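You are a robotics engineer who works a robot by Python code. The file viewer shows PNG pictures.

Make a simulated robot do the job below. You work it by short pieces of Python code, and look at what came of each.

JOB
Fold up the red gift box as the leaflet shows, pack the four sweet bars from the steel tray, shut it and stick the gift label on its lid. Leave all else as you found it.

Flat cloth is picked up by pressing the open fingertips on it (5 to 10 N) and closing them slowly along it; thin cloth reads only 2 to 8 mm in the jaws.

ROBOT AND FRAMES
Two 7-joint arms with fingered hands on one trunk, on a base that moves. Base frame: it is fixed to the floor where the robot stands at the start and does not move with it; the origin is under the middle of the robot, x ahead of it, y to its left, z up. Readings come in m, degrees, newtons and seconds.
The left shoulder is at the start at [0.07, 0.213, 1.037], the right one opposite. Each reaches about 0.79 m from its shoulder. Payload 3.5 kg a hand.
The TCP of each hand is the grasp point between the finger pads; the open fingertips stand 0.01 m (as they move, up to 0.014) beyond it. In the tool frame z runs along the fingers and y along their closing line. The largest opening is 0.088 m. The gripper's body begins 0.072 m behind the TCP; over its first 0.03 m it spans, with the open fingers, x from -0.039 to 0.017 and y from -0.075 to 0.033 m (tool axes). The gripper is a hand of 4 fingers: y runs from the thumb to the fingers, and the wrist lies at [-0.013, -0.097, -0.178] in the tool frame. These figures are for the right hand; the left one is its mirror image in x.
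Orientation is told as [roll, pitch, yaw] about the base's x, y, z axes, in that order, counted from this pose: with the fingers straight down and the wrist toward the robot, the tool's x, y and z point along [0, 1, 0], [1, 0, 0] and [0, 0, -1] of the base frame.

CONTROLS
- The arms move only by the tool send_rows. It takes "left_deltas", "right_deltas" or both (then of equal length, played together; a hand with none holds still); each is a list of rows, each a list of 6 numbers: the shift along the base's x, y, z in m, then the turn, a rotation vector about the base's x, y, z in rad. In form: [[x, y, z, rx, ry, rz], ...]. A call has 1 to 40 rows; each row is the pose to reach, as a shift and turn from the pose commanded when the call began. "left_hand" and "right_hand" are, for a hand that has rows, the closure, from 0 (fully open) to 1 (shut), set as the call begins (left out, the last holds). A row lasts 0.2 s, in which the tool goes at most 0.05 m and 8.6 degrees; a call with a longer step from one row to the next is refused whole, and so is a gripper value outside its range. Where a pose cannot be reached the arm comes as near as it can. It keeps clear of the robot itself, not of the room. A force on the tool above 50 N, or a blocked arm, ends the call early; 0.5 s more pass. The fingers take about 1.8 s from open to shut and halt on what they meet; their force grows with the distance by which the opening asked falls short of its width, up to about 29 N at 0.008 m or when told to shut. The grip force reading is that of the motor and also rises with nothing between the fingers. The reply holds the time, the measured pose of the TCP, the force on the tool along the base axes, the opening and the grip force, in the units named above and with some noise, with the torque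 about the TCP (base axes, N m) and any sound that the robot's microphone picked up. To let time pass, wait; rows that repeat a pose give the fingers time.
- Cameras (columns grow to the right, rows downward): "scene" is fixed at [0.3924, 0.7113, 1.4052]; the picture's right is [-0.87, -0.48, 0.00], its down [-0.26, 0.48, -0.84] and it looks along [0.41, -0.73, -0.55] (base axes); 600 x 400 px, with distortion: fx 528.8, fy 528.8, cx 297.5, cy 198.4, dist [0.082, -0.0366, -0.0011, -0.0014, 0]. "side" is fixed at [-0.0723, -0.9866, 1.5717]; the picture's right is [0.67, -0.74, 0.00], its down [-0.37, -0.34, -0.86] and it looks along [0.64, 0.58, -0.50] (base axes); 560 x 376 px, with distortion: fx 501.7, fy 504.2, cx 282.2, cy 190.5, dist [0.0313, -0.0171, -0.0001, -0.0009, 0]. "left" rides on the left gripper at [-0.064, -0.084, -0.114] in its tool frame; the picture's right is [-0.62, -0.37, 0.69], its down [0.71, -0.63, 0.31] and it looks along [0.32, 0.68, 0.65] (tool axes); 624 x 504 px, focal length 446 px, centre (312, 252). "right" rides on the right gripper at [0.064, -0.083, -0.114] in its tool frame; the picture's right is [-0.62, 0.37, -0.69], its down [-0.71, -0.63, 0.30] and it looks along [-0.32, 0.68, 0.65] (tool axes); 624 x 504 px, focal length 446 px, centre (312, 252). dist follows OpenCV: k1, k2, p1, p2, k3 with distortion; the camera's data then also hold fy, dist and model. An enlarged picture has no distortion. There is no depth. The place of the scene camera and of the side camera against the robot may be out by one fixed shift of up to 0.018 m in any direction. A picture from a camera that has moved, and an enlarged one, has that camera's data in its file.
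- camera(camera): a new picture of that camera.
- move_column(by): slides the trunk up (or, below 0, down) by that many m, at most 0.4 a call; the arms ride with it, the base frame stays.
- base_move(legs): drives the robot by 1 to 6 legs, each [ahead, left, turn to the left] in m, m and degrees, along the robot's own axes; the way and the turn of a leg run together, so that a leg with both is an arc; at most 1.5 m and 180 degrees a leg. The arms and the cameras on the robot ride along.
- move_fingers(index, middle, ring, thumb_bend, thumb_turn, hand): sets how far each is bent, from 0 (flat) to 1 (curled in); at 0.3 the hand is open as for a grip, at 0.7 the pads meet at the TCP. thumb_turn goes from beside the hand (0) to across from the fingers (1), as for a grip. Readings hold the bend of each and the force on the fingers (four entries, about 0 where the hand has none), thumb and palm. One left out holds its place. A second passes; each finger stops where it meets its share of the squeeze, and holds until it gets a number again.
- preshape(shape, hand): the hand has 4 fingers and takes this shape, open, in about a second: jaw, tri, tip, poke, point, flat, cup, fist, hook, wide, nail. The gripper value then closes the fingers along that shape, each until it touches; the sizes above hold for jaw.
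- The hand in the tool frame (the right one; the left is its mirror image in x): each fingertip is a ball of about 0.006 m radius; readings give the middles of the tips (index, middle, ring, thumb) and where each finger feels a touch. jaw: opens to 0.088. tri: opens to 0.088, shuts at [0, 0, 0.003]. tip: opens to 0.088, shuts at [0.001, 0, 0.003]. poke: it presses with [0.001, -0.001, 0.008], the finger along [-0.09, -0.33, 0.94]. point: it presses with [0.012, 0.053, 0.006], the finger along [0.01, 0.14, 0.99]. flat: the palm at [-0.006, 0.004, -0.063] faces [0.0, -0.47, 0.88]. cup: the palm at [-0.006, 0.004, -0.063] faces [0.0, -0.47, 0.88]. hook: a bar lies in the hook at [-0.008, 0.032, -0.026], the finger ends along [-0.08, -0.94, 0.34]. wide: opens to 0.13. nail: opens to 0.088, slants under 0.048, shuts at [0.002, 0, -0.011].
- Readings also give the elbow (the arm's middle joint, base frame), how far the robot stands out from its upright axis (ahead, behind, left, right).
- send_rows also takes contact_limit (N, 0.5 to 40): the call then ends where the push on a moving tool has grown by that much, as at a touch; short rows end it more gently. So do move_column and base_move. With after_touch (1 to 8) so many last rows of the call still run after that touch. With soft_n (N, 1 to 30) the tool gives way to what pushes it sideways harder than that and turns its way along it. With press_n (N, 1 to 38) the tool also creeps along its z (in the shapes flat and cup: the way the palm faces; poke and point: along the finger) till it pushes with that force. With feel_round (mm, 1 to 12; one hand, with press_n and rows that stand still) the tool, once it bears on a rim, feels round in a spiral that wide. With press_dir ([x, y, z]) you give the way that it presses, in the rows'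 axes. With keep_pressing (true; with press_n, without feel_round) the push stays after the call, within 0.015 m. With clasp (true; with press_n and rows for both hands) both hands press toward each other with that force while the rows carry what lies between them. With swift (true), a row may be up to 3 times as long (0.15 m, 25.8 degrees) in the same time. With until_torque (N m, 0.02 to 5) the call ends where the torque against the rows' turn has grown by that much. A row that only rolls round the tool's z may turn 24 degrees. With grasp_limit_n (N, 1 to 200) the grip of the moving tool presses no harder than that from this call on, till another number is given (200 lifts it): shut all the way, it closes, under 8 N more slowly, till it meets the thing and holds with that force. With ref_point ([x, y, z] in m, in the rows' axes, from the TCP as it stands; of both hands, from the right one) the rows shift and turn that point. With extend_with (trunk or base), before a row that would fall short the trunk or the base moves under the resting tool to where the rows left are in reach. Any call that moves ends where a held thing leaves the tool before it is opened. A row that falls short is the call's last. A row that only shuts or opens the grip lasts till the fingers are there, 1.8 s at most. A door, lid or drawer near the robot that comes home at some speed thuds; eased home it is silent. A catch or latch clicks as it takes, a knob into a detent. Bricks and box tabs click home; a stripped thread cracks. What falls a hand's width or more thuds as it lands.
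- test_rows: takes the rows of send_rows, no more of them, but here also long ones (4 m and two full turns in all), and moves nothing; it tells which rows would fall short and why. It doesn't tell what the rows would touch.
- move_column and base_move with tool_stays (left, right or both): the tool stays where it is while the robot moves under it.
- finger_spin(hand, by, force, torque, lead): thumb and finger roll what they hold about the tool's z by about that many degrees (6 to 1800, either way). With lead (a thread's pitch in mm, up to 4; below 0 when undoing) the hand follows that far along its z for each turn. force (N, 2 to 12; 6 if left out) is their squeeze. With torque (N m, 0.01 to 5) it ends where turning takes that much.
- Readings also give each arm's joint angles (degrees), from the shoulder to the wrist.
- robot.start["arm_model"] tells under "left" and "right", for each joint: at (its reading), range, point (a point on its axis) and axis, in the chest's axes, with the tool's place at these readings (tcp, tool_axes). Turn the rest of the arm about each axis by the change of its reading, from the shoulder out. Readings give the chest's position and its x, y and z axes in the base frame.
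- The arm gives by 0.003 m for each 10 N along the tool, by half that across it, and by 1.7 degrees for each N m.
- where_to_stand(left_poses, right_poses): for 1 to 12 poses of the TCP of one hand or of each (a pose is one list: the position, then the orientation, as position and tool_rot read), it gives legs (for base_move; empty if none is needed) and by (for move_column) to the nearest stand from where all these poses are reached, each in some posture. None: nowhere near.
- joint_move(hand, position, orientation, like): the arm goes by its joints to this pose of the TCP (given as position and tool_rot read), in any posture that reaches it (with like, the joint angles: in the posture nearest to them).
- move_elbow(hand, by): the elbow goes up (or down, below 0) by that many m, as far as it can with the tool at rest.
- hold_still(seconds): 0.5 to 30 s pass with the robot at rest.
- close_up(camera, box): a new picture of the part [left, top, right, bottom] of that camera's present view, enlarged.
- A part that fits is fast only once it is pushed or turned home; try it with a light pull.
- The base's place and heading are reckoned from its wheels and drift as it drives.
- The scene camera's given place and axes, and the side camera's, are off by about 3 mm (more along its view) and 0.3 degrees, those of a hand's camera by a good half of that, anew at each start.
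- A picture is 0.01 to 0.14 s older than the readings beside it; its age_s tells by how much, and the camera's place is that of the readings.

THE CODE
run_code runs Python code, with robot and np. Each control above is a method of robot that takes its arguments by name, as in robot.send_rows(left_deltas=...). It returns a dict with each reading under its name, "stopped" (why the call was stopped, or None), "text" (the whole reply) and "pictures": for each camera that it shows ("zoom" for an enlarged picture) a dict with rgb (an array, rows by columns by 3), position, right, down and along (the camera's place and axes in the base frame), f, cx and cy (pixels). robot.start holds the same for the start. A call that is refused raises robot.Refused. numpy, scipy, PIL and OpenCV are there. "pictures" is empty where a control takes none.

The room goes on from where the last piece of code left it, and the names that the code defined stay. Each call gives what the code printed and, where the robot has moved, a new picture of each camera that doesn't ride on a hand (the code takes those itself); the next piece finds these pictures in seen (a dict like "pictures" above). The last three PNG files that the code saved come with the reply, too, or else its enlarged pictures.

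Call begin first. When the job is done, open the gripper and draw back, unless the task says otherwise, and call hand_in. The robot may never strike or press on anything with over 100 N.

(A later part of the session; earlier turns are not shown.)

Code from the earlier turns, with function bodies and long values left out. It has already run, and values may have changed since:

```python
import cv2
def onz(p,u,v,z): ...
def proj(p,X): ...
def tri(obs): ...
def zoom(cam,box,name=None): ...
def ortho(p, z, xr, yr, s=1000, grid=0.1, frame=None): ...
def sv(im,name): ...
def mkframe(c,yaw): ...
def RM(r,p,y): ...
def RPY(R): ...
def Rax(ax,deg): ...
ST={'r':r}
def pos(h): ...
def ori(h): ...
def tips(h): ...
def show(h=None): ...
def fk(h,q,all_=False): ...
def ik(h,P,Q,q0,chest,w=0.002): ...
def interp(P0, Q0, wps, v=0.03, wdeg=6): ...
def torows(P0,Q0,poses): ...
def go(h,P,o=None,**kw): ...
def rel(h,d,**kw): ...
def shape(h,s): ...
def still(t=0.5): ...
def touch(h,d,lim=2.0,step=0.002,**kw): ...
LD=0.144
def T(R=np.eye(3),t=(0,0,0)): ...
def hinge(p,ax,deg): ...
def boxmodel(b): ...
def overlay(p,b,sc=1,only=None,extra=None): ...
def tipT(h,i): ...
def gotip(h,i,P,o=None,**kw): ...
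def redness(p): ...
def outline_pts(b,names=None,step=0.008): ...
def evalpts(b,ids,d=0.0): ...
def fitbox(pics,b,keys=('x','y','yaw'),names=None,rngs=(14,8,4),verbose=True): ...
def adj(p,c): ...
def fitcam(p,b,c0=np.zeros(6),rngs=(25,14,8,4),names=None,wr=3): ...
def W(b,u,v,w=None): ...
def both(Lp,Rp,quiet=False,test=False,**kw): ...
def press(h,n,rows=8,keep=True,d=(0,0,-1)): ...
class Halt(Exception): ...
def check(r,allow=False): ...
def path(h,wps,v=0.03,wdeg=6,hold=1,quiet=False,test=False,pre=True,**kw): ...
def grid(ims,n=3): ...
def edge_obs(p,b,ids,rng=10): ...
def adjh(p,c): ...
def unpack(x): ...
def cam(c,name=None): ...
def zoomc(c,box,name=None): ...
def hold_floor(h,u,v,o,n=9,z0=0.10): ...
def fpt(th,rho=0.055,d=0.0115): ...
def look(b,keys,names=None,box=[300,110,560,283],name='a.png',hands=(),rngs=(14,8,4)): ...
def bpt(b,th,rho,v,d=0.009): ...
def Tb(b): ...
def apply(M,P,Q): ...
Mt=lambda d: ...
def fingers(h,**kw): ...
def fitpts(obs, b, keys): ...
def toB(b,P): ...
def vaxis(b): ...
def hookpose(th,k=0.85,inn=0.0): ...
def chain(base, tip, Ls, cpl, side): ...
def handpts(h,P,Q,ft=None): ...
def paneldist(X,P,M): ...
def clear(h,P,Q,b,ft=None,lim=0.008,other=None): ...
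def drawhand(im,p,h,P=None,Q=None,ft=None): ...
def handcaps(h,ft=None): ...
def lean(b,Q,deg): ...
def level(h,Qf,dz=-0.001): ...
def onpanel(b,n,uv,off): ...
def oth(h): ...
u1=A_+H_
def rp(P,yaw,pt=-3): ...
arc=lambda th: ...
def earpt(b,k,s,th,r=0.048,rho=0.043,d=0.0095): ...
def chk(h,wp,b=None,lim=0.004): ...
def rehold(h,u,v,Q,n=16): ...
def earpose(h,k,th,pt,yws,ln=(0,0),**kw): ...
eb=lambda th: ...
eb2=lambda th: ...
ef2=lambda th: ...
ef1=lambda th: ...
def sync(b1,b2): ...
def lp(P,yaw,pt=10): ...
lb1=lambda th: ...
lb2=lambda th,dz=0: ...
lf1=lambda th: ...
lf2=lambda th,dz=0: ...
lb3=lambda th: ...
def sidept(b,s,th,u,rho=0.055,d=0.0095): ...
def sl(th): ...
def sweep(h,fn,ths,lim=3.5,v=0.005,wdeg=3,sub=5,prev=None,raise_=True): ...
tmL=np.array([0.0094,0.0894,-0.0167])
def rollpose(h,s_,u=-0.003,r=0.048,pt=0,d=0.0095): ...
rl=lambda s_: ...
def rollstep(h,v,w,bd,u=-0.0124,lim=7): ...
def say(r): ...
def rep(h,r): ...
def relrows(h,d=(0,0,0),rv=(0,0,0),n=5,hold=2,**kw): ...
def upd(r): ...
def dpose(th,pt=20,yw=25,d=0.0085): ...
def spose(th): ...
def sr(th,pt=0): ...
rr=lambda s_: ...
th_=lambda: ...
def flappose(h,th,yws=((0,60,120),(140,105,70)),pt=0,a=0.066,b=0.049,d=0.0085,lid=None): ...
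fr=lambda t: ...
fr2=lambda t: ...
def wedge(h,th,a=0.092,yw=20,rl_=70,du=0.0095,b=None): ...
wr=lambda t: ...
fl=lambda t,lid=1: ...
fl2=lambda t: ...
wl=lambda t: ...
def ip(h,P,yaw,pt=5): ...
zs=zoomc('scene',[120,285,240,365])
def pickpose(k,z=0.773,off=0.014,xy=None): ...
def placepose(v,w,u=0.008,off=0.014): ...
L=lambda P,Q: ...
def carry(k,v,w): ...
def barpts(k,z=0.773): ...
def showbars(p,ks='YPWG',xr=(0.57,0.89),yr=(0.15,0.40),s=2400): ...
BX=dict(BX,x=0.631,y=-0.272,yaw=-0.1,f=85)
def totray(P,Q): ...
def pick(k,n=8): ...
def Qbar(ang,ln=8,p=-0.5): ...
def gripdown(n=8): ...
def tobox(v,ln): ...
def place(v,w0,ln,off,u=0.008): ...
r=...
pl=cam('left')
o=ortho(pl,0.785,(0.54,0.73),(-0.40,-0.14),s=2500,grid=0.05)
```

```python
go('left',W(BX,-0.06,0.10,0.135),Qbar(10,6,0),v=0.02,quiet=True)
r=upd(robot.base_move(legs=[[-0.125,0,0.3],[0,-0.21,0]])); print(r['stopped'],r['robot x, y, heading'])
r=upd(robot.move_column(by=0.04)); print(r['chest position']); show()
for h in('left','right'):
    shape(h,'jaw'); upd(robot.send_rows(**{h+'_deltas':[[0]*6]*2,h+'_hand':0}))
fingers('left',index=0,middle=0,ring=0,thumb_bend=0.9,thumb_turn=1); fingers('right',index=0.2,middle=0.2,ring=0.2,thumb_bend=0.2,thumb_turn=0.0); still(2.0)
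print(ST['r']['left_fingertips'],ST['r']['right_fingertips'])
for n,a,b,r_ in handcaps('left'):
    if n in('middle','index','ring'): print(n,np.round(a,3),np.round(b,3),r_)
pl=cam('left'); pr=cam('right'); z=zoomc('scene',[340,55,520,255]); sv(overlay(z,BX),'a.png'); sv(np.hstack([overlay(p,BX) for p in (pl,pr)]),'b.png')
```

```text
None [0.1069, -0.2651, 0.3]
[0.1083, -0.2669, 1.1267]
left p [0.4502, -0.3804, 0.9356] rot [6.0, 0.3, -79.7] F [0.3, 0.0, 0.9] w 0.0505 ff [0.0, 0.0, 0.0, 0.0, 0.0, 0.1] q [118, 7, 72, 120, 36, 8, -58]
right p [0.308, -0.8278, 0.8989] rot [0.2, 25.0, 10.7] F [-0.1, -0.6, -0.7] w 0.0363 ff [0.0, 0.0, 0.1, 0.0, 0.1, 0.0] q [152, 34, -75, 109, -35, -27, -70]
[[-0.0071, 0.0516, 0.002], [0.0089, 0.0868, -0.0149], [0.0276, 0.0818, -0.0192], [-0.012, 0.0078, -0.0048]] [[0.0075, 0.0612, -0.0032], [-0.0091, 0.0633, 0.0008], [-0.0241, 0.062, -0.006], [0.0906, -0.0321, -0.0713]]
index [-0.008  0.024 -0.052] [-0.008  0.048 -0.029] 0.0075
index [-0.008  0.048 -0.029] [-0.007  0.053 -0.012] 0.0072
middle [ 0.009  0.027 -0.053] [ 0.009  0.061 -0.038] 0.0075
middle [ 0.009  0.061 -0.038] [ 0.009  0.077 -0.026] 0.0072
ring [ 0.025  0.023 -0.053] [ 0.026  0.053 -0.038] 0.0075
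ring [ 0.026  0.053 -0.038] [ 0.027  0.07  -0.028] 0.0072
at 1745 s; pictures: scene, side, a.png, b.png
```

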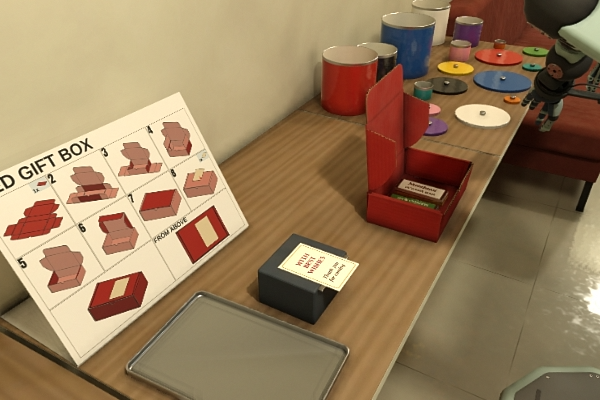

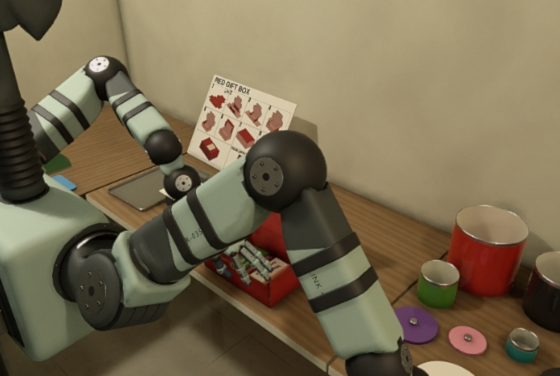

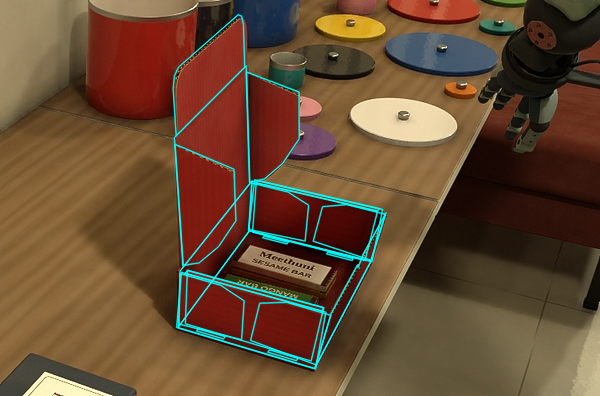

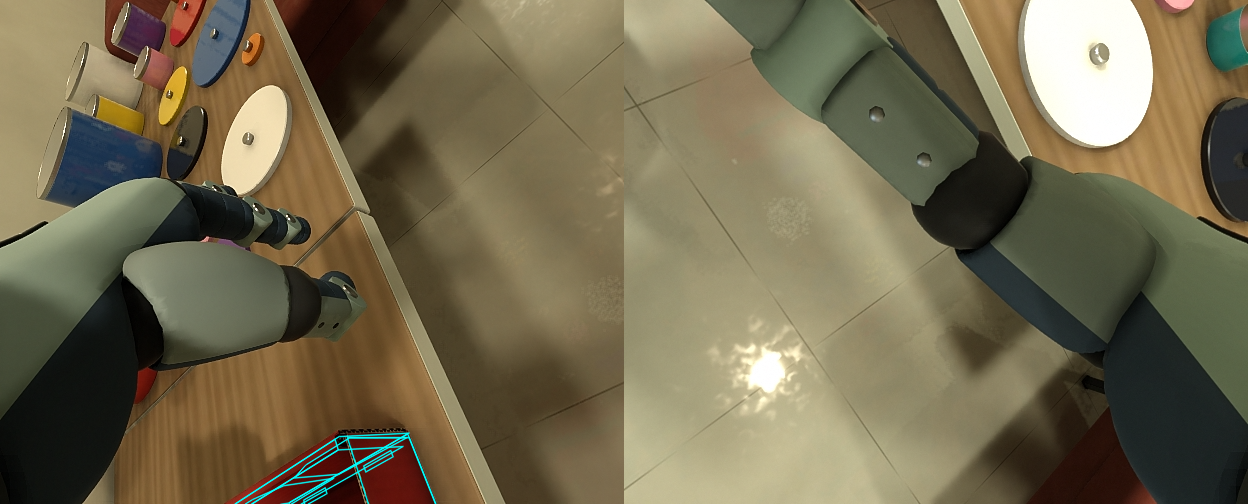

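```python
fingers('left',index=0,middle=0,ring=0); fingers('right',index=0.2,middle=0.2,ring=0.2); fingers('right',thumb_turn=1.0); fingers('right',thumb_bend=0.75); still(1.5)
print(ST['r']['left_fingertips'],ST['r']['right_fingertips'],ST['r']['right_bend'])
u2=u1+LD; tmR=np.array([-0.0091,0.0633,0.0008])
def sup(d=0.0085,b=None,pt=-38,yw=-15):
    b=b or BX; Q=RM(0,pt,yw+b['yaw']); P=onpanel(b,'lid',(u2-0.018,-0.007),d); return P-Q@tmL,Q
def psh(t,b=None,r=0.049,d=0.008,v=0.0):
    b=b or BX; Q=RM(0,np.interp(t,[0,90],[18,18]),b['yaw']+3); P=onpanel(dict(b,t=t),'t',(u2+r,v),-d); return P-Q@tmR,Q
PL,QL_=sup(); print(PL,clear('left',PL,QL_,dict(BX,t=95),lim=0.015))
Lh=handpts('left',PL,QL_)
for t in (-15,0,30,60,95): print(t,np.round(psh(t)[0],3),clear('right',*psh(t),dict(BX,t=t),lim=0.012,other=Lh))
wl_=[(np.array([0.47,-0.25,0.93]),RM(0,-10,-40)),(PL+[-0.13,0.02,0],QL_),(PL+[-0.02,0,0],QL_)]
chk('left',wl_,lim=0.008); path('left',wl_+[(PL,QL_)],test=True)
Pa,Qa=psh(-15)
wr_=[(np.array([0.45,-0.60,1.02]),RM(0,20,10)),(Pa+[-0.02,-0.16,0.045],Qa),(Pa+[0,0,0.045],Qa),(Pa,Qa)]
chk('right',wr_,lim=0.008); path('right',wr_+[psh(t) for t in (30,60,95)],test=True)
```

```text
[[-0.0067, 0.0522, 0.0007], [0.0084, 0.089, -0.016], [0.0276, 0.0818, -0.0192], [-0.0254, 0.0067, -0.0049]] [[0.0075, 0.0612, -0.0032], [-0.0091, 0.0633, 0.0008], [-0.0241, 0.062, -0.006], [0.0023, 0.0022, 0.0]] [0.2, 0.2, 0.21, 0.74, 1.0]
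[ 0.657  -0.2726  0.8895] middletip-lid:2 ringtip-lid:4 middletip-t:12 middle-t:13 ringtip-t:14 ring-t:14
-15 [ 0.695 -0.266  1.037] indextip-t:-6 index-t:-6 ringtip-t:-3 middle-t:-2 middletip-t:-1 ring-t:0
0 [ 0.683 -0.266  1.042] indextip-t:-3 index-t:-2 middletip-t:-1 ringtip-t:0 middle-t:2 ring-t:4
30 [ 0.657 -0.266  1.043] middletip-t:-1 indextip-t:-1 ringtip-t:3 index-t:6 middle-t:9 ring-t:12
60 [ 0.634 -0.266  1.031] middletip-t:-1 indextip-t:2 ringtip-t:5
95 [ 0.62  -0.266  1.005] middletip-t:-1 indextip-t:3 ringtip-t:6 middle-t:12 middletip-other:middle:19
left hand would fall short: row 7, 8, 9, 10, 11, 12, 13, 14, 15, 16 (row 7: joint 4 at its end (1 is at the shoulder); short by 0.004 m and 1.0 degrees; another posture of the arm reaches the last pose; with extend_with the robot looks for a place from which the rows are in reach)
[ 0.695 -0.266  1.048] indextip-t:8
[ 0.695 -0.266  1.037] index-t:8
right hand would fall short: row 25 (row 25: the arm would meet the robot's body; short by 0.024 m and 0.0 degrees; another posture of the arm reaches the last pose; with extend_with the robot looks for a place from which the rows are in reach)
at 1752 s; pictures: scene, side
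```

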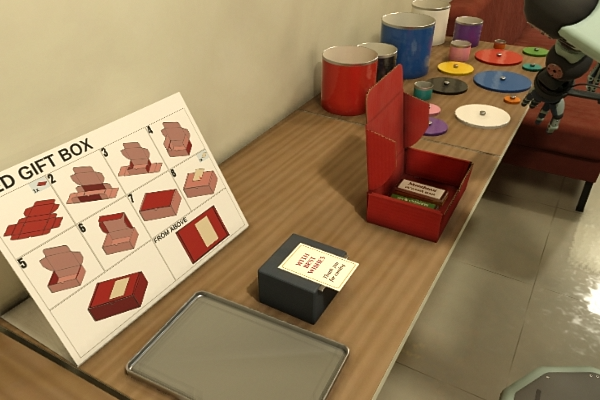

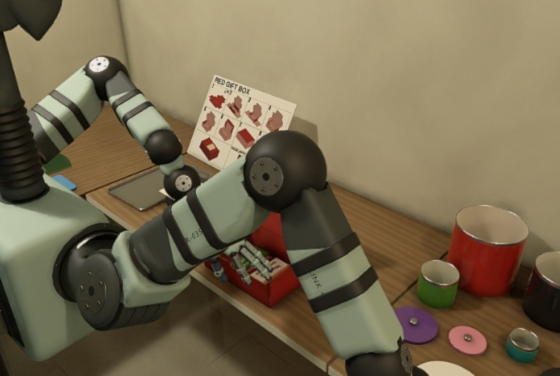

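```python
fingers('left',thumb_bend=0.68); still(1.0); fingers('left',index=0.0); still(1.0); print(ST['r']['left_fingertips'],ST['r']['left_bend'])
r=upd(robot.base_move(legs=[[-0.05,0,0]])); print(r['robot x, y, heading'])
r=upd(robot.joint_move(hand='right',position=[0.42,-0.66,1.0],orientation=[0,18,15],like=[125,35,35,110,20,-10,-40])); show('right'); print(r['right_elbow'])
wl_=[(np.array([0.47,-0.25,0.92]),RM(0,-10,-45)),(PL+[-0.10,0.02,0],QL_),(PL+[-0.02,0,0],QL_)]
chk('left',wl_,lim=0.008); path('left',wl_+[(PL,QL_)],test=True)
Pa,Qa=psh(-20)
wr_=[(Pa+[-0.05,-0.2,0.045],Qa),(Pa+[0,0,0.045],Qa),(Pa,Qa)]
chk('right',wr_,lim=0.006); path('right',wr_+[psh(t) for t in (30,60,95)],test=True)
```

```text
[[-0.0067, 0.0522, 0.0007], [0.0084, 0.089, -0.016], [0.0276, 0.0818, -0.0192], [0.0015, -0.027, 0.0065]] [0.26, 0.0, 0.0, 0.33, 1.0]
[0.0596, -0.2624, 0.0]
right p [0.42, -0.6605, 0.9992] rot [0.0, 17.8, 14.9] F [-0.3, 0.1, 0.0] w 0.0451 ff [0.1, 0.0, 0.0, 0.0, 0.1, 0.1] q [159, 4, -50, 121, -34, -27, -42]
[0.246, -0.5202, 1.3939]
every row is in reach
every row is in reach
at 1760 s; pictures: scene, side
```

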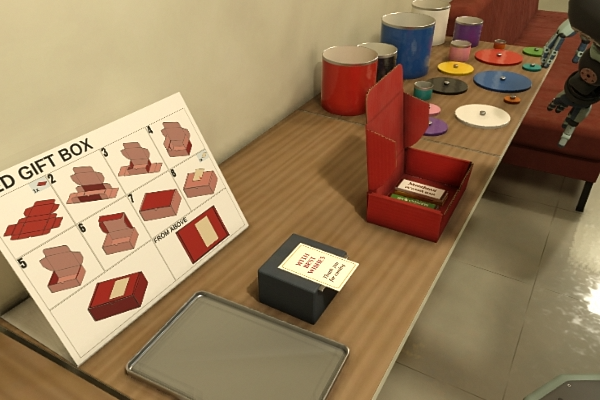

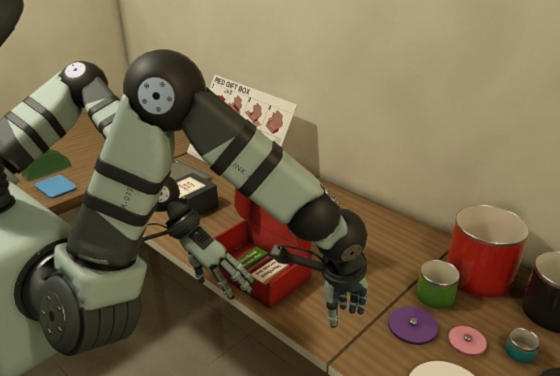

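```python
r=still(1.0); print([l for l in r['text'].split('\n') if l.startswith('left_') and any(k in l for k in('bend','finger','shape','touch','gripper'))])
shape('left','jaw'); r=upd(robot.send_rows(left_deltas=[[0]*6]*8,left_hand=0,grasp_limit_n=200)); r=still(1.0); print(r['left_bend'],r['left_fingertips'])
r=fingers('left',index=0,middle=0,ring=0); r=still(1.5); print(r['left_bend'],r['left_fingertips'])
r=fingers('left',thumb_bend=0.68); r=still(1.5); print(r['left_bend'],r['left_fingertips'])
cam('left','a.png');
```

```text
['left_gripper_width: 0.0672', 'left_shape: fingers', 'left_bend: [0.24, 0.0, 0.0, 0.33, 1.0]', 'left_finger forces: [0.0, 0.1, 0.0, 0.0, 0.1, 0.0]', 'left_fingertips: [[-0.008, 0.0561, 0.0], [0.0084, 0.089, -0.016], [0.0276, 0.0818, -0.0192], [0.0028, -0.0264, 0.0051]]']
[0.3, 0.3, 0.3, 0.34, 0.97] [[-0.0053, 0.0494, 0.0014], [0.0088, 0.0509, 0.0031], [0.023, 0.0503, 0.0005], [-0.0001, -0.0504, 0.0011]]
[0.0, 0.0, 0.0, 0.31, 0.99] [[-0.0106, 0.0821, -0.0211], [0.0097, 0.0885, -0.0156], [0.0264, 0.083, -0.0204], [-0.0001, -0.0504, 0.0011]]
[0.0, 0.0, 0.0, 0.22, 1.0] [[-0.0103, 0.0802, -0.0197], [0.009, 0.0909, -0.0185], [0.0264, 0.083, -0.0204], [-0.0035, -0.0165, 0.0054]]
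at 1770 s; pictures: scene, side, a.png
```

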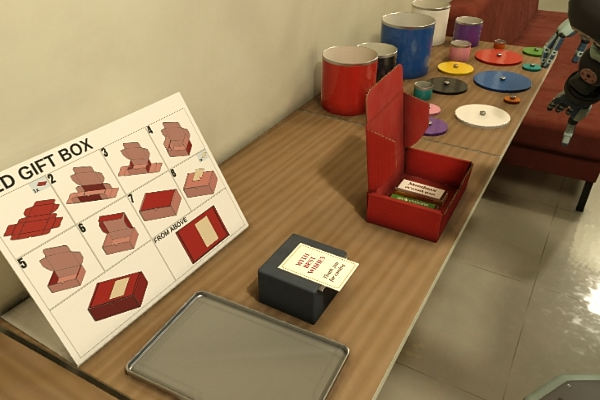

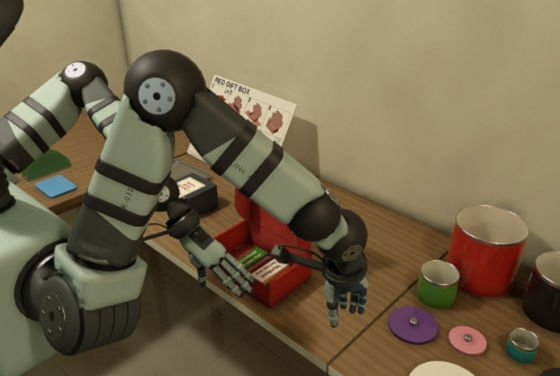

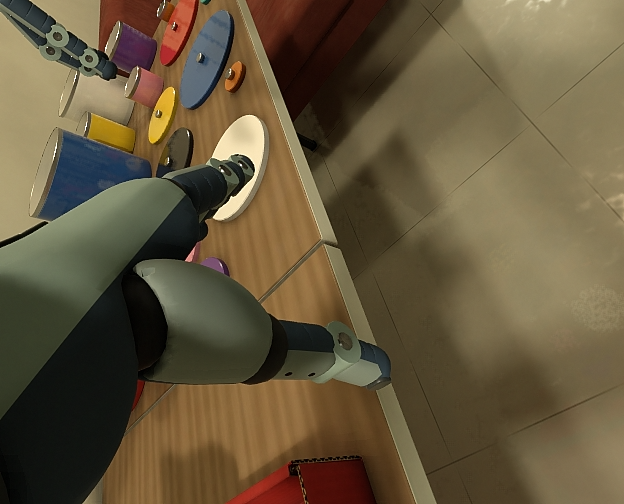

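```python
chk('left',wl_,lim=0.008)
r=path('left',wl_[:2],v=0.025,wdeg=6,contact_limit=4); assert not r['stopped']
pl=cam('left'); z=zoomc('scene',[340,55,520,255])
bh=fitbox([pl],BX,('x','y','yaw','lid'),['lid','dR','dL','t','oR','iR','b'],(14,8,4))
sv(overlay(pl,bh),'a.png'); sv(overlay(z,BX),'b.png'); print(ST['r']['left_elbow'])
```

```text
left p [0.5574, -0.2533, 0.8898] rot [0.1, -37.7, -15.2] F [1.6, -0.5, -0.4] w 0.087 ff [0.1, 0.0, 0.0, 0.0, 0.0, 0.0] q [107, 13, 33, 123, -26, 80, -64]
left joints allow a turn about the tool's z of: [20.0, -60.0]
fit {'x': 0.6396, 'y': -0.2726, 'yaw': -0.2276, 'lid': -4.3422} n [57] med 0.35
[0.4101, -0.0002, 1.1904]
at 1780 s; pictures: scene, side, a.png, b.png
```

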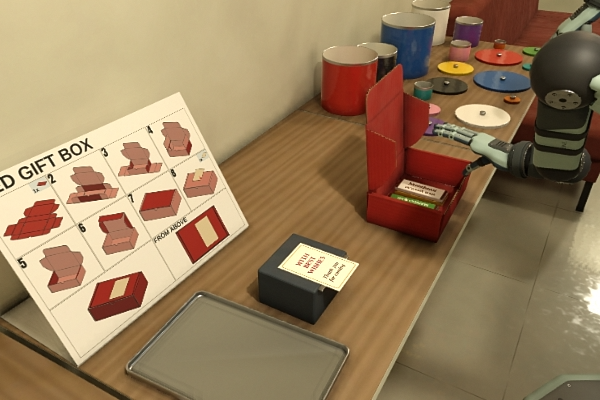

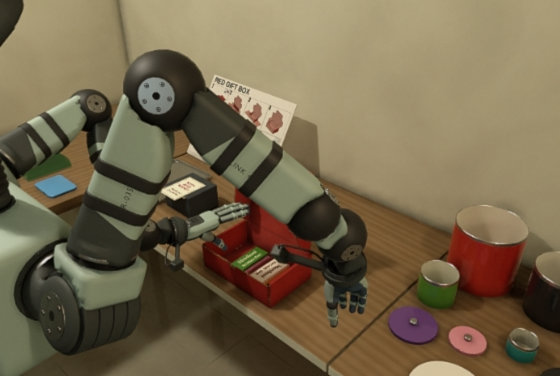

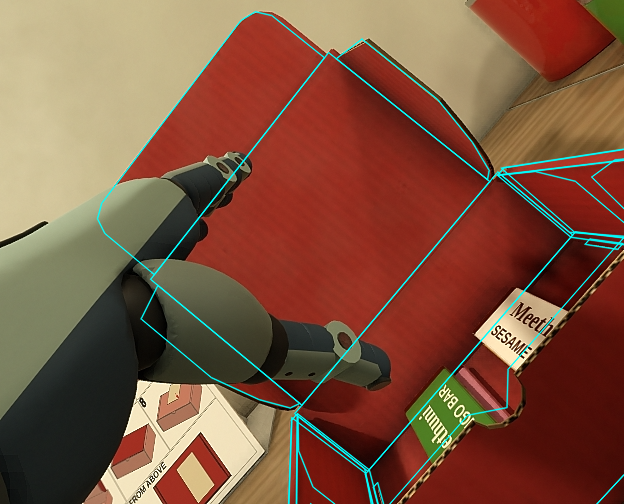

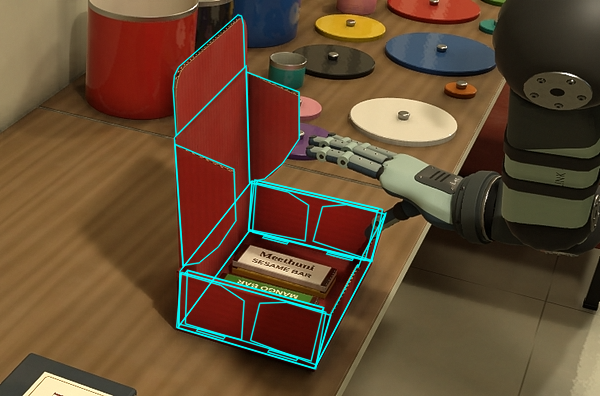

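```python
bh=fitbox([pl],dict(BX,x=0.635),('x','y','yaw'),['lid','dR','dL','t','oR','iR','b','f','oL','iL'],(14,8,4))
sv(overlay(pl,bh),'a.png')
z=zoomc('scene',[400,100,490,160]); im=overlay(z,BX,only=['dR','lid'])
for t_ in tips('left'):
    c=proj(z,t_)[0]; cv2.circle(im,(int(c[0]),int(c[1])),4,(255,255,0),1)
sv(im,'b.png')
```

```text
fit {'x': 0.6377, 'y': -0.2721, 'yaw': -0.4382} n [67] med 0.72
at 1780 s; pictures: a.png, b.png
```

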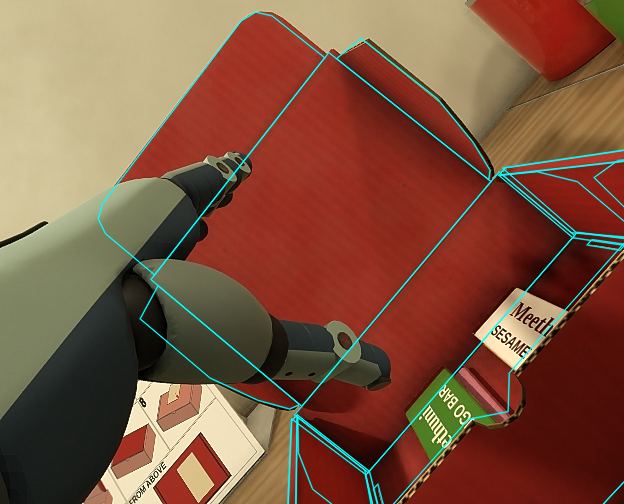

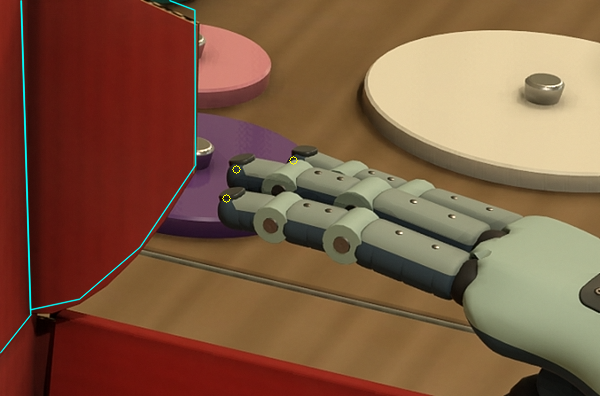

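```python
bn=dict(BX,x=0.636,y=-0.272,yaw=-0.3); sync(dict(bn,x=0.635),BX); BX=bn
PL,QL_=sup(0.0075)
r=path('left',[(PL+[-0.02,0,0],QL_),(PL,QL_)],v=0.012,contact_limit=3); assert not r['stopped']
Pa,Qa=psh(-22)
wr_=[(Pa+[-0.05,-0.2,0.045],Qa),(Pa+[0,0,0.045],Qa),(Pa,Qa)]
chk('right',wr_,lim=0.005)
r=path('right',wr_,v=0.02,contact_limit=3); print(ST['r']['right_elbow'],ST['r']['left_elbow'])
z=zoomc('scene',[345,35,495,185]); zs=zoomc('side',[200,110,350,260]); pl=cam('left'); pr=cam('right')
sv(overlay(z,BX,only=['lid','t']),'a.png'); sv(overlay(zs,BX,only=['lid','t']),'b.png'); sv(np.hstack([overlay(p,BX,only=['lid','t']) for p in (pl,pr)]),'c.png')
```

```text
left p [0.663, -0.2706, 0.8878] rot [0.0, -38.3, -15.0] F [-0.6, -0.1, 0.1] w 0.087 ff [0.0, 0.1, 0.0, 0.0, 0.0, 0.1] q [94, 20, 54, 100, -8, 60, -67]
left joints allow a turn about the tool's z of: [170.0, -170.0]
right hand would fall short: row 27 (row 27: the arm is stretched; short by 0.009 m and 0.0 degrees; another posture of the arm reaches the last pose; with extend_with the robot looks for a place from which the rows are in reach)
right fingertips at the last pose, as now bent (base frame): [[0.763, -0.257, 1.019], [0.765, -0.272, 1.015], [0.766, -0.287, 1.02], [0.706, -0.264, 1.034]]
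Traceback (most recent call last):
  File "code201", line 7, in <module>
    r=path('right',wr_,v=0.02,contact_limit=3); print(ST['r']['right_elbow'],ST['r']['left_elbow'])
  File "code23", line 14, in path
    if not ok: print(rr['text']); raise Halt('not reachable')
                                  ^^^^^^^^^^^^^^^^^^^^^^^^^^^
Halt: not reachable
at 1785 s; pictures: scene, side
```

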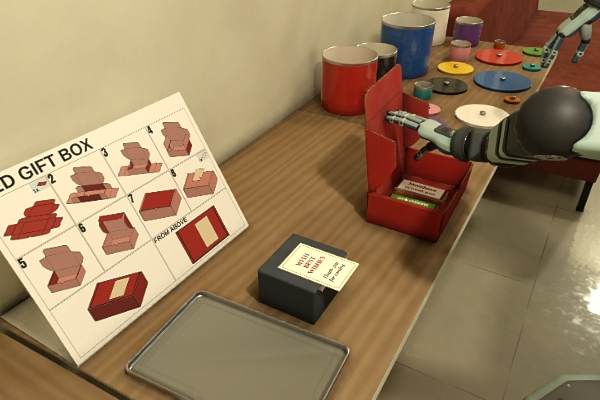

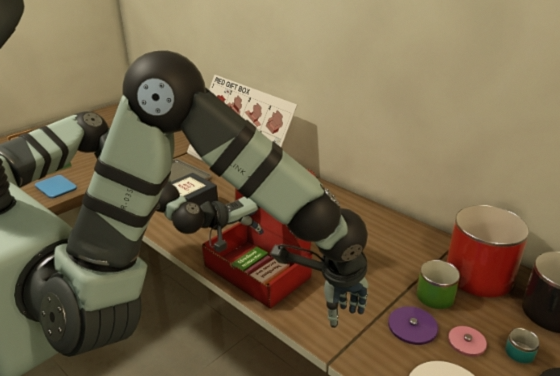

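```python
r=upd(robot.base_move(legs=[[0.035,0,0]],tool_stays='left')); print(r['stopped'],r['robot x, y, heading']); show()
ok=path('right',wr_+[psh(t) for t in (30,60,95)],test=True)
if ok:
    r=path('right',wr_,v=0.02,contact_limit=3); print(ST['r']['right_elbow'],ST['r']['left_elbow'])
    z=zoomc('scene',[345,35,495,185]); zs=zoomc('side',[200,110,350,260]); pl=cam('left'); pr=cam('right')
    sv(overlay(z,BX,only=['lid','t']),'a.png'); sv(overlay(zs,BX,only=['lid','t']),'b.png'); sv(np.hstack([overlay(p,BX,only=['lid','t']) for p in (pl,pr)]),'c.png')
```

```text
None [0.0851, -0.2671, 0.2]
left p [0.6641, -0.2712, 0.8881] rot [-0.1, -38.2, -15.0] F [-0.7, 0.4, 0.2] w 0.0868 ff [0.1, 0.4, 0.0, 0.0, 0.0, 0.1] q [95, 20, 51, 107, -13, 67, -70]
right p [0.456, -0.6599, 1.0003] rot [0.0, 17.8, 15.0] F [-0.1, -0.1, -0.3] w 0.0451 ff [0.0, 0.0, 0.0, 0.1, 0.0, 0.0] q [159, 5, -50, 121, -34, -27, -42]
every row is in reach
right p [0.7034, -0.267, 1.0337] rot [0.3, 17.9, 2.8] F [-0.3, 0.3, 0.7] w 0.0451 ff [0.0, 0.1, 0.0, 0.0, 0.0, 0.1] q [131, -18, 10, 55, 4, -55, 16]
right joints allow a turn about the tool's z of: [0.0, -60.0]
[0.3896, -0.3788, 1.2905] [0.4441, 0.029, 1.1351]
at 1810 s; pictures: scene, side, a.png, b.png, c.png
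```

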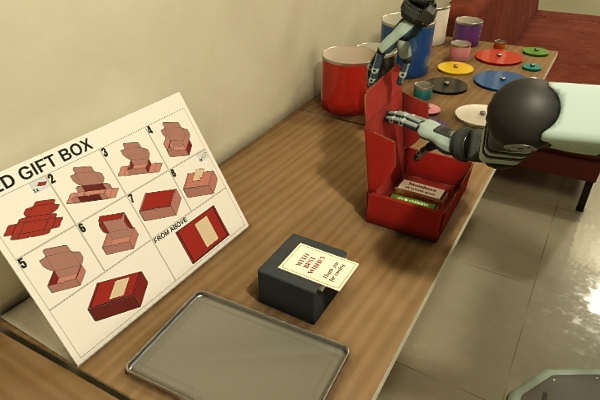

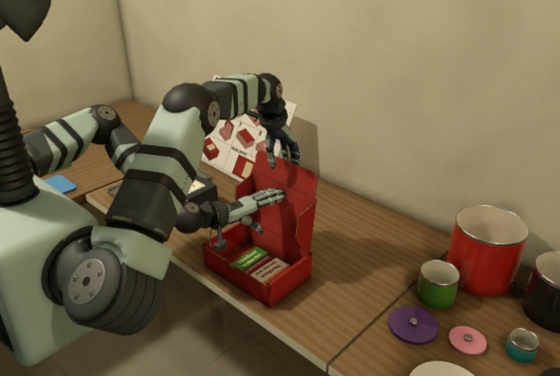

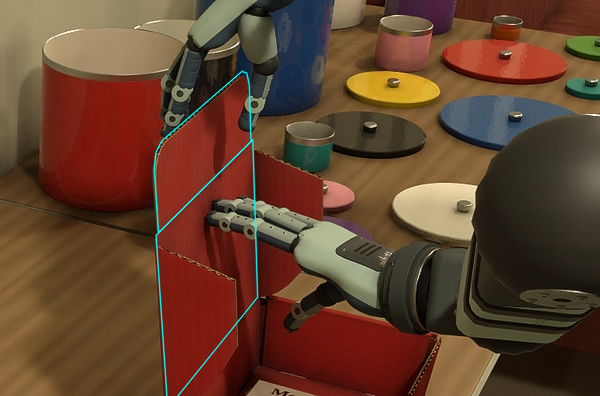

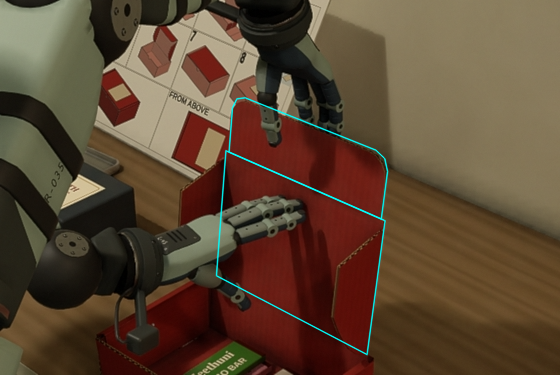

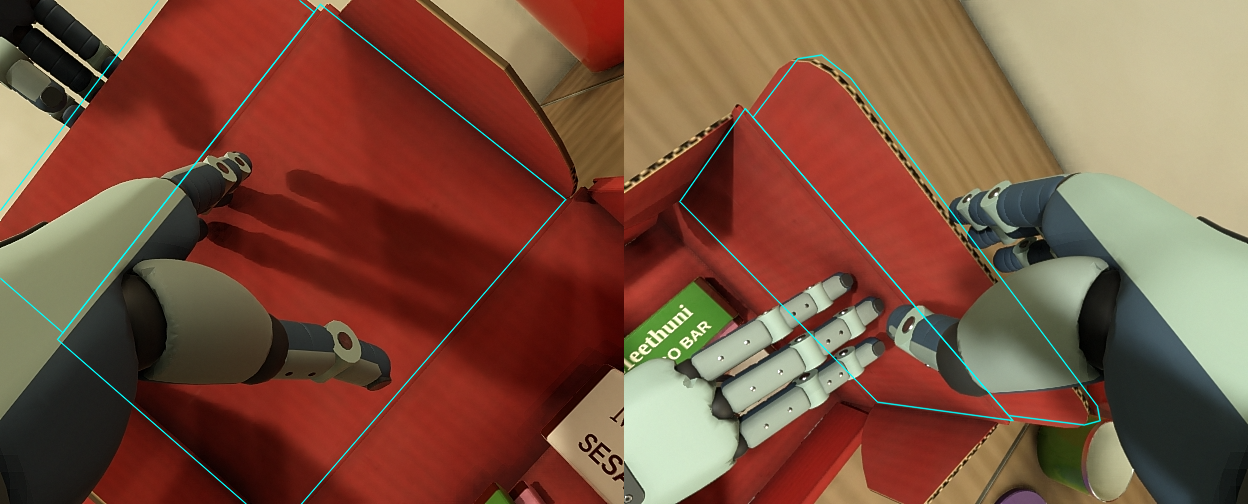

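```python
pf=lambda t: psh(t,r=0.050)
for th0,ths in ((-22,(-8,4,14,24,34,46)),):
    th=sweep('right',pf,ths,lim=6,prev=th0,raise_=False,v=0.004)
show()
z=zoomc('scene',[340,45,520,255]); pr=cam('right')
b1=fitbox([z],dict(BX,t=th-10,lid=-1),('x','y','yaw','lid','t'),['lid','t','dR','dL','oL','oR','f'],(14,8,4))
sv(overlay(z,b1),'a.png'); sv(overlay(pr,b1,only=['lid','t']),'c.png')
```

```text
-8:0.1 4:0.1 14:0.5 24:1.4 34:1.6 46:3.2
left p [0.6632, -0.2697, 0.8885] rot [0.0, -38.7, -15.1] F [-3.4, 1.3, -0.5] w 0.0872 ff [0.1, 0.1, 2.9, 0.1, 0.0, 0.0] q [96, 20, 50, 108, -14, 68, -70]
right p [0.6489, -0.2664, 1.0388] rot [-0.1, 17.7, 2.4] F [2.7, -1.2, 1.4] w 0.0445 ff [0.1, 3.2, 0.0, 0.0, 0.0, 0.0] q [144, -17, 18, 76, 7, -47, 16]
right joints allow a turn about the tool's z of: [0.0, -90.0]
fit {'x': 0.6278, 'y': -0.2648, 'yaw': -3.588, 'lid': -4.5316, 't': 41.6159} n [24] med 0.59
at 1819 s; pictures: scene, side, a.png, c.png
```

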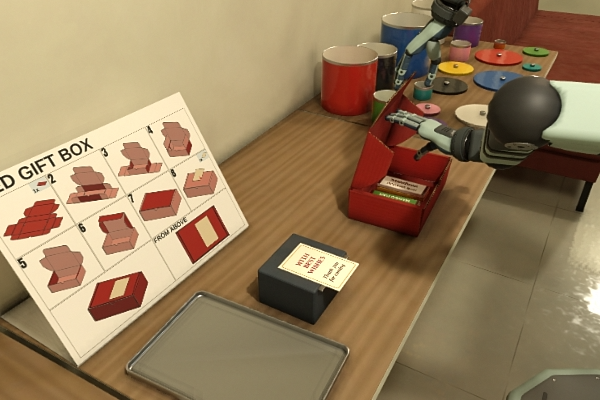

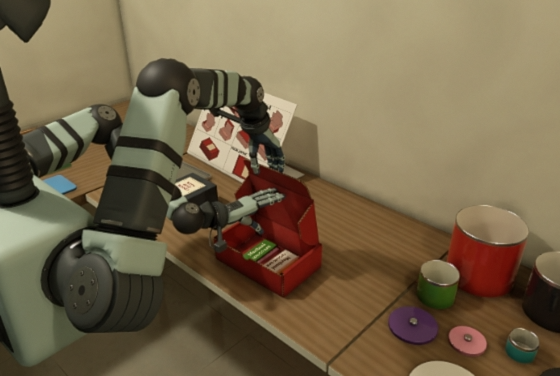

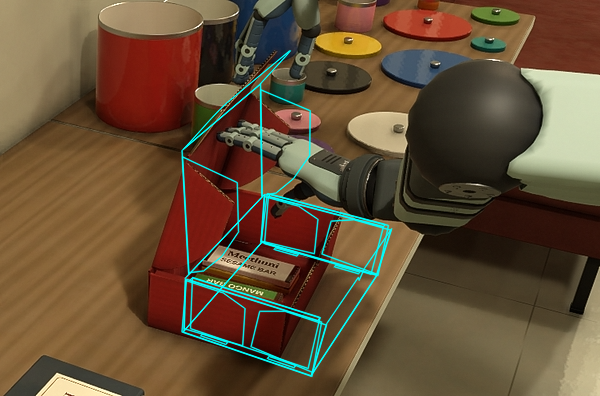

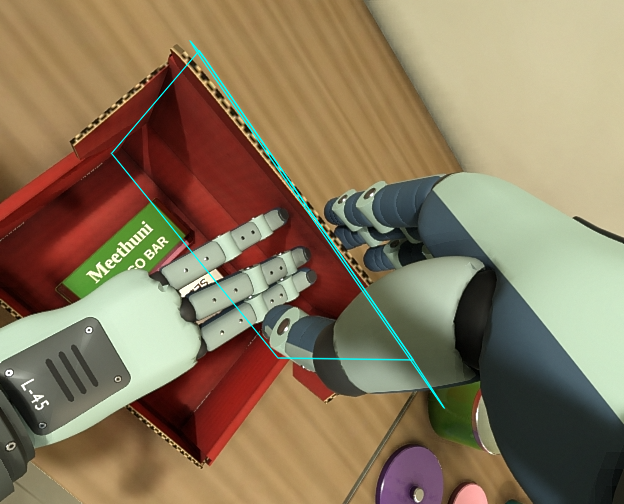

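```python
zs=zoomc('side',[190,140,350,300]); pl=cam('left')
b1=dict(BX,x=0.675,yaw=5,lid=15,t=20)
b1=fitbox([z],b1,('x','y','yaw'),['oL','oR','f','floor'],(24,14,8,4))
b1=fitbox([z,pr,zs],b1,('lid','t'),['lid','t','dR','dL'],(24,14,8,4))
sv(overlay(z,b1),'a.png'); sv(overlay(zs,b1),'b.png'); sv(np.hstack([overlay(p,b1,only=['lid','t','dR','dL','oR','oL']) for p in (pl,pr)]),'c.png')
print(toB(b1,tips('left')[2]),toB(b1,tips('right')[1]))
```

```text
fit {'x': 0.6774, 'y': -0.2662, 'yaw': 1.3686} n [30] med 0.24
fit {'lid': 15.1406, 't': 19.8562} n [52, 13, 34] med 0.79
[0.0427 0.0083 0.1957] [ 0.0281 -0.0071  0.2577]
at 1819 s; pictures: a.png, b.png, c.png
```

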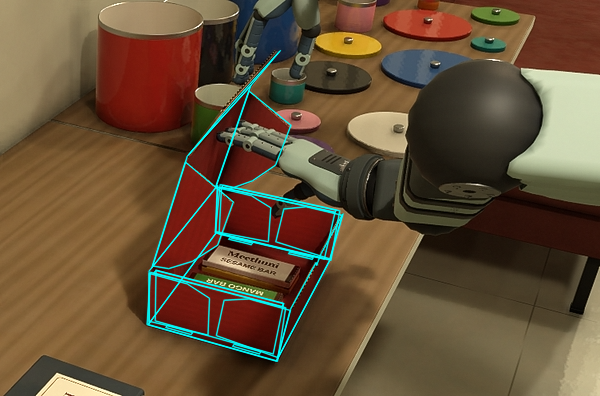

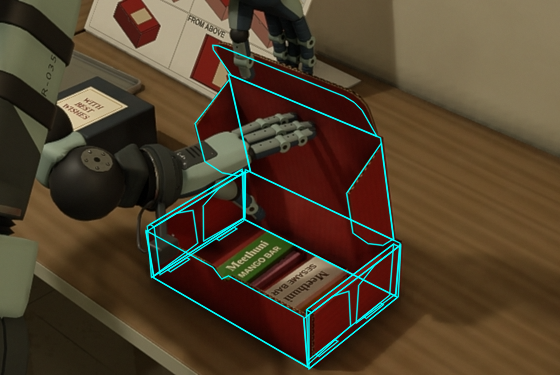

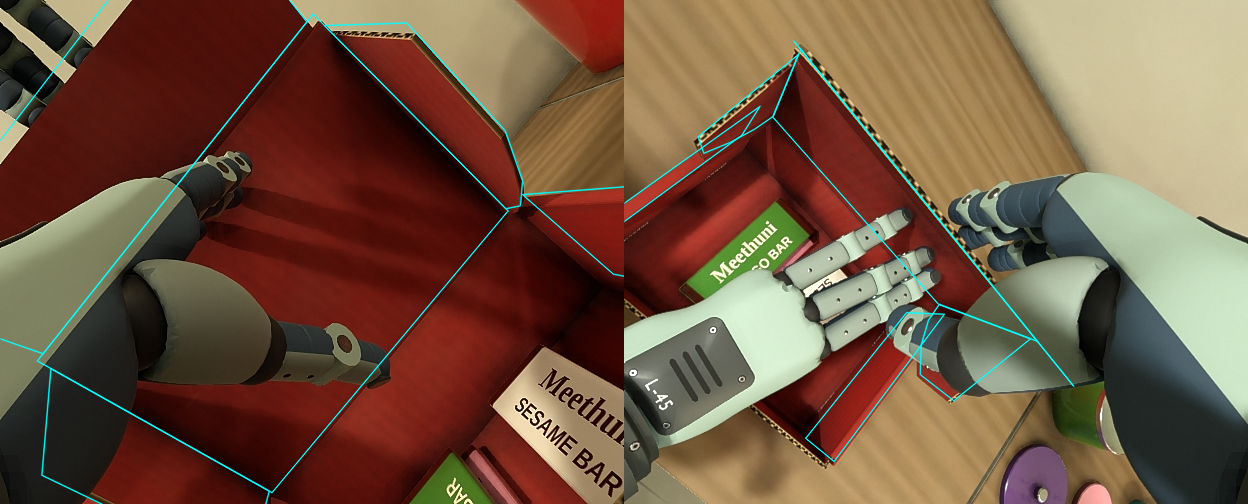

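```python
BX=b1
r=relrows('left',(0,0,-0.003),Rax((0,0,1),-15)@np.array([0,-10,0]),n=8,hold=1,ref_point=(tips('left')[2]-pos('left')).tolist()); show('left')
def refit(t0):
    global BX
    z=zoomc('scene',[330,45,510,255]); zs=zoomc('side',[190,140,350,300]); pr=cam('right')
    b=fitbox([z],dict(BX,t=t0),('x','y','yaw'),['oL','oR','f','floor'],(20,10,4),verbose=False)
    b=fitbox([z,pr,zs],b,('lid','t'),['lid','t','dR','dL'],(20,10,4),verbose=False)
    print({k:round(b[k],4) for k in('x','y','yaw','lid','t')}); BX=b
    sv(overlay(z,b),'a.png'); sv(overlay(zs,b),'b.png'); sv(overlay(pr,b,only=['lid','t','dR','dL']),'c.png')
refit(20)
pf=lambda t: psh(t,r=0.050,v=0.002)
print(np.round(pf(26)[0]-pos('right'),4))
th=sweep('right',pf,(30,40,50),lim=6,prev=26,raise_=False,v=0.004)
refit(th-6); show()
```

```text
left p [0.6755, -0.274, 0.8782] rot [0.1, -48.5, -15.2] F [-2.9, 0.1, -0.1] w 0.0876 ff [0.0, 0.0, 2.7, 0.1, 0.0, 0.0] q [100, 2, 25, 100, -42, 76, -67]
left joints allow a turn about the tool's z of: [80.0, -160.0]
{'x': 0.6838, 'y': -0.2667, 'yaw': 1.5621, 'lid': 18.0364, 't': 15.8639}
[-0.0117  0.006  -0.0046]
30:1.8 40:2.4 50:4.3
{'x': 0.7158, 'y': -0.2579, 'yaw': 13.0122, 'lid': 24.2267, 't': 47.8231}
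left p [0.6751, -0.273, 0.8754] rot [0.2, -48.2, -15.1] F [-2.8, 1.2, -3.0] w 0.0885 ff [0.0, 29.0, 0.0, 0.0, 0.0, 0.1] q [100, 2, 24, 100, -42, 75, -67]
right p [0.6206, -0.2594, 1.0214] rot [-0.5, 17.8, 4.2] F [2.3, -0.7, 3.8] w 0.0451 ff [0.1, 4.3, 0.1, 0.0, 0.0, 0.0] q [146, -16, 23, 84, 11, -41, 15]
right joints allow a turn about the tool's z of: [0.0, -90.0]
at 1827 s; pictures: scene, side, a.png, b.png, c.png
```

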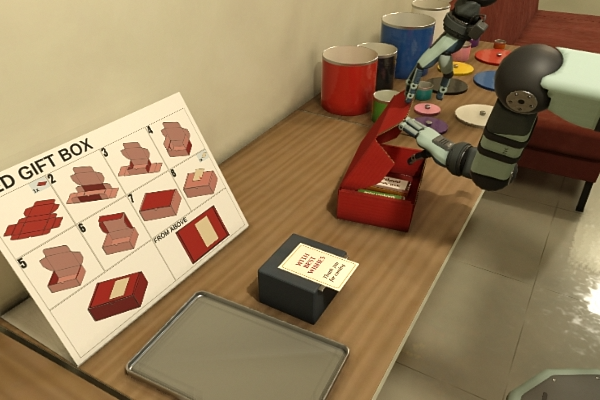

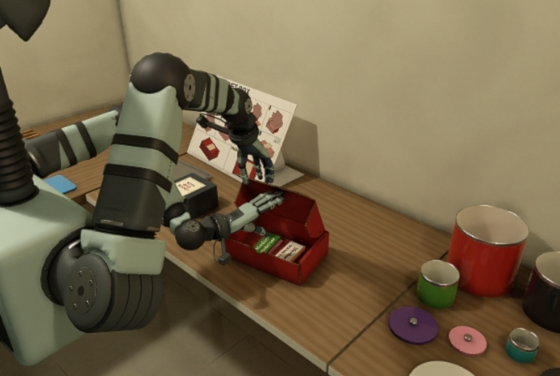

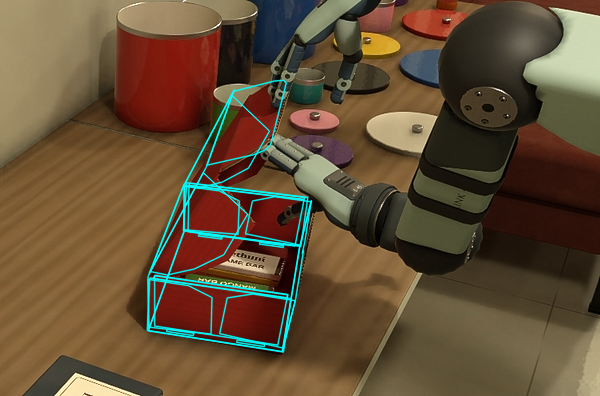

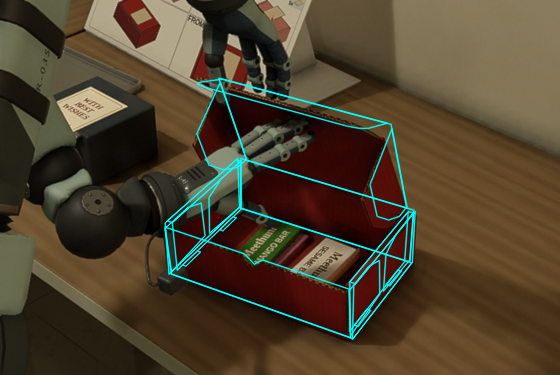

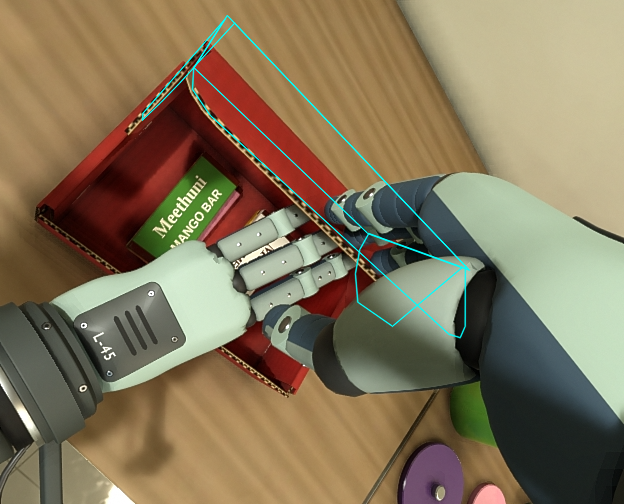

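```python
r=still(0.5); print(r['left_finger forces'],r['left_mean force'],r['right_mean force'])
rel('right',(0.012,0,0.025),v=0.004,quiet=True); r=still(0.3); print(r['left_finger forces'],r['right_finger forces'])
rel('right',(0.0,0,0.035),v=0.01,quiet=True)
rel('left',(-0.035,0.009,-0.012),v=0.006); 
go('right',(0.52,-0.50,1.05),(0,18,20),v=0.03)
z=zoomc('scene',[310,45,490,255]); zs=zoomc('side',[190,140,350,300]); pl=cam('left'); pr=cam('right')
b=fitbox([z,pl],dict(BX,lid=22,t=18),('x','y','yaw'),['oL','oR','f','floor'],(20,10,4))
b=fitbox([z,pl,zs,pr],b,('lid','t'),['lid','t','dR','dL'],(24,14,8,4))
sv(overlay(z,b),'a.png'); sv(overlay(zs,b),'b.png'); sv(np.hstack([overlay(p,b,only=['lid','t','dR','dL','oR','oL','f']) for p in (pl,pr)]),'c.png')
```

```text
[0.0, 3.9, 1.0, 0.0, 0.1, 0.0] [-2.31, -1.13, -0.55] [2.34, 0.94, 1.31]
Traceback (most recent call last):
  File "code206", line 2, in <module>
    rel('right',(0.012,0,0.025),v=0.004,quiet=True); r=still(0.3); print(r['left_finger forces'],r['right_finger forces'])
                                                       ~~~~~^^^^^
  File "code10", line 32, in still
    def still(t=0.5): return upd(robot.hold_still(seconds=t))
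                                 ~~~~~~~~~~~~~~~~^^^^^^^^^^^
Refused: 0.3 is not a number from 0.5 to 30
at 1830 s; pictures: scene, side
```

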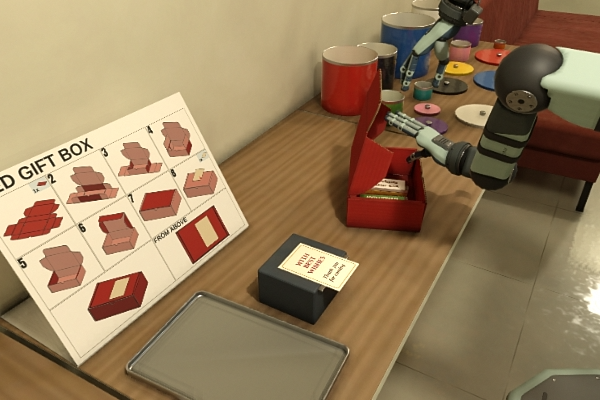

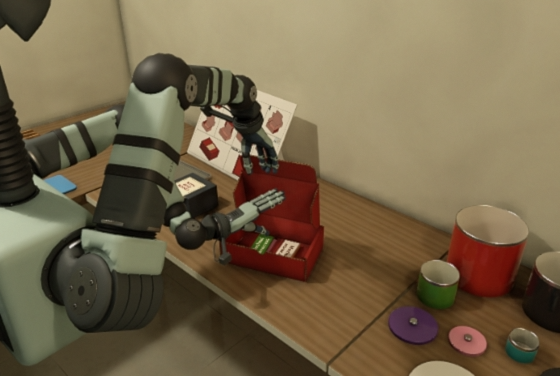

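```python
r=still(0.5); print(r['left_finger forces'],r['right_finger forces'])
rel('right',(-0.01,0,0.03),v=0.01,quiet=True)
rel('left',(-0.035,0.009,-0.005),v=0.008); 
go('right',(0.52,-0.50,1.05),(0,18,20),v=0.03)
z=zoomc('scene',[310,45,490,255]); zs=zoomc('side',[190,140,350,300]); pl=cam('left'); pr=cam('right')
b=fitbox([z],dict(BX,x=0.70,y=-0.255,yaw=20,lid=5,t=20),('x','y','yaw'),['oL','oR','f','floor'],(24,14,8,4))
b=fitbox([z,pl,zs],b,('lid','t'),['lid','t','dR','dL'],(24,14,8,4))
sv(overlay(z,b),'a.png'); sv(overlay(zs,b),'b.png'); sv(np.hstack([overlay(p,b,only=['lid','t','dR','dL','oR','oL','f']) for p in (pl,pr)]),'c.png')
```

```text
[0.0, 0.0, 0.0, 0.0, 0.0, 0.0] [0.0, 0.0, 0.0, 0.0, 0.0, 0.0]
left p [0.6396, -0.2659, 0.8734] rot [0.0, -48.2, -15.1] F [-0.2, 0.4, 0.3] w 0.086 ff [0.0, 0.0, 0.1, 0.0, 0.0, 0.0] q [104, -7, 14, 106, -50, 85, -62]
left joints allow a turn about the tool's z of: [20.0, -120.0]
right p [0.5198, -0.4971, 1.0495] rot [0.4, 17.9, 20.0] F [0.6, 0.4, 0.8] w 0.044 ff [0.0, 0.0, 0.0, 0.0, 0.1, 0.0] q [170, 7, -5, 119, -3, -34, -25]
right joints allow a turn about the tool's z of: [30.0, -80.0]
fit {'x': 0.7136, 'y': -0.2512, 'yaw': 22.4266} n [110] med 0.55
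fit {'lid': 11.8046, 't': 19.8593} n [57, 23, 17] med 1.02
at 1837 s; pictures: scene, side, a.png, b.png, c.png
```

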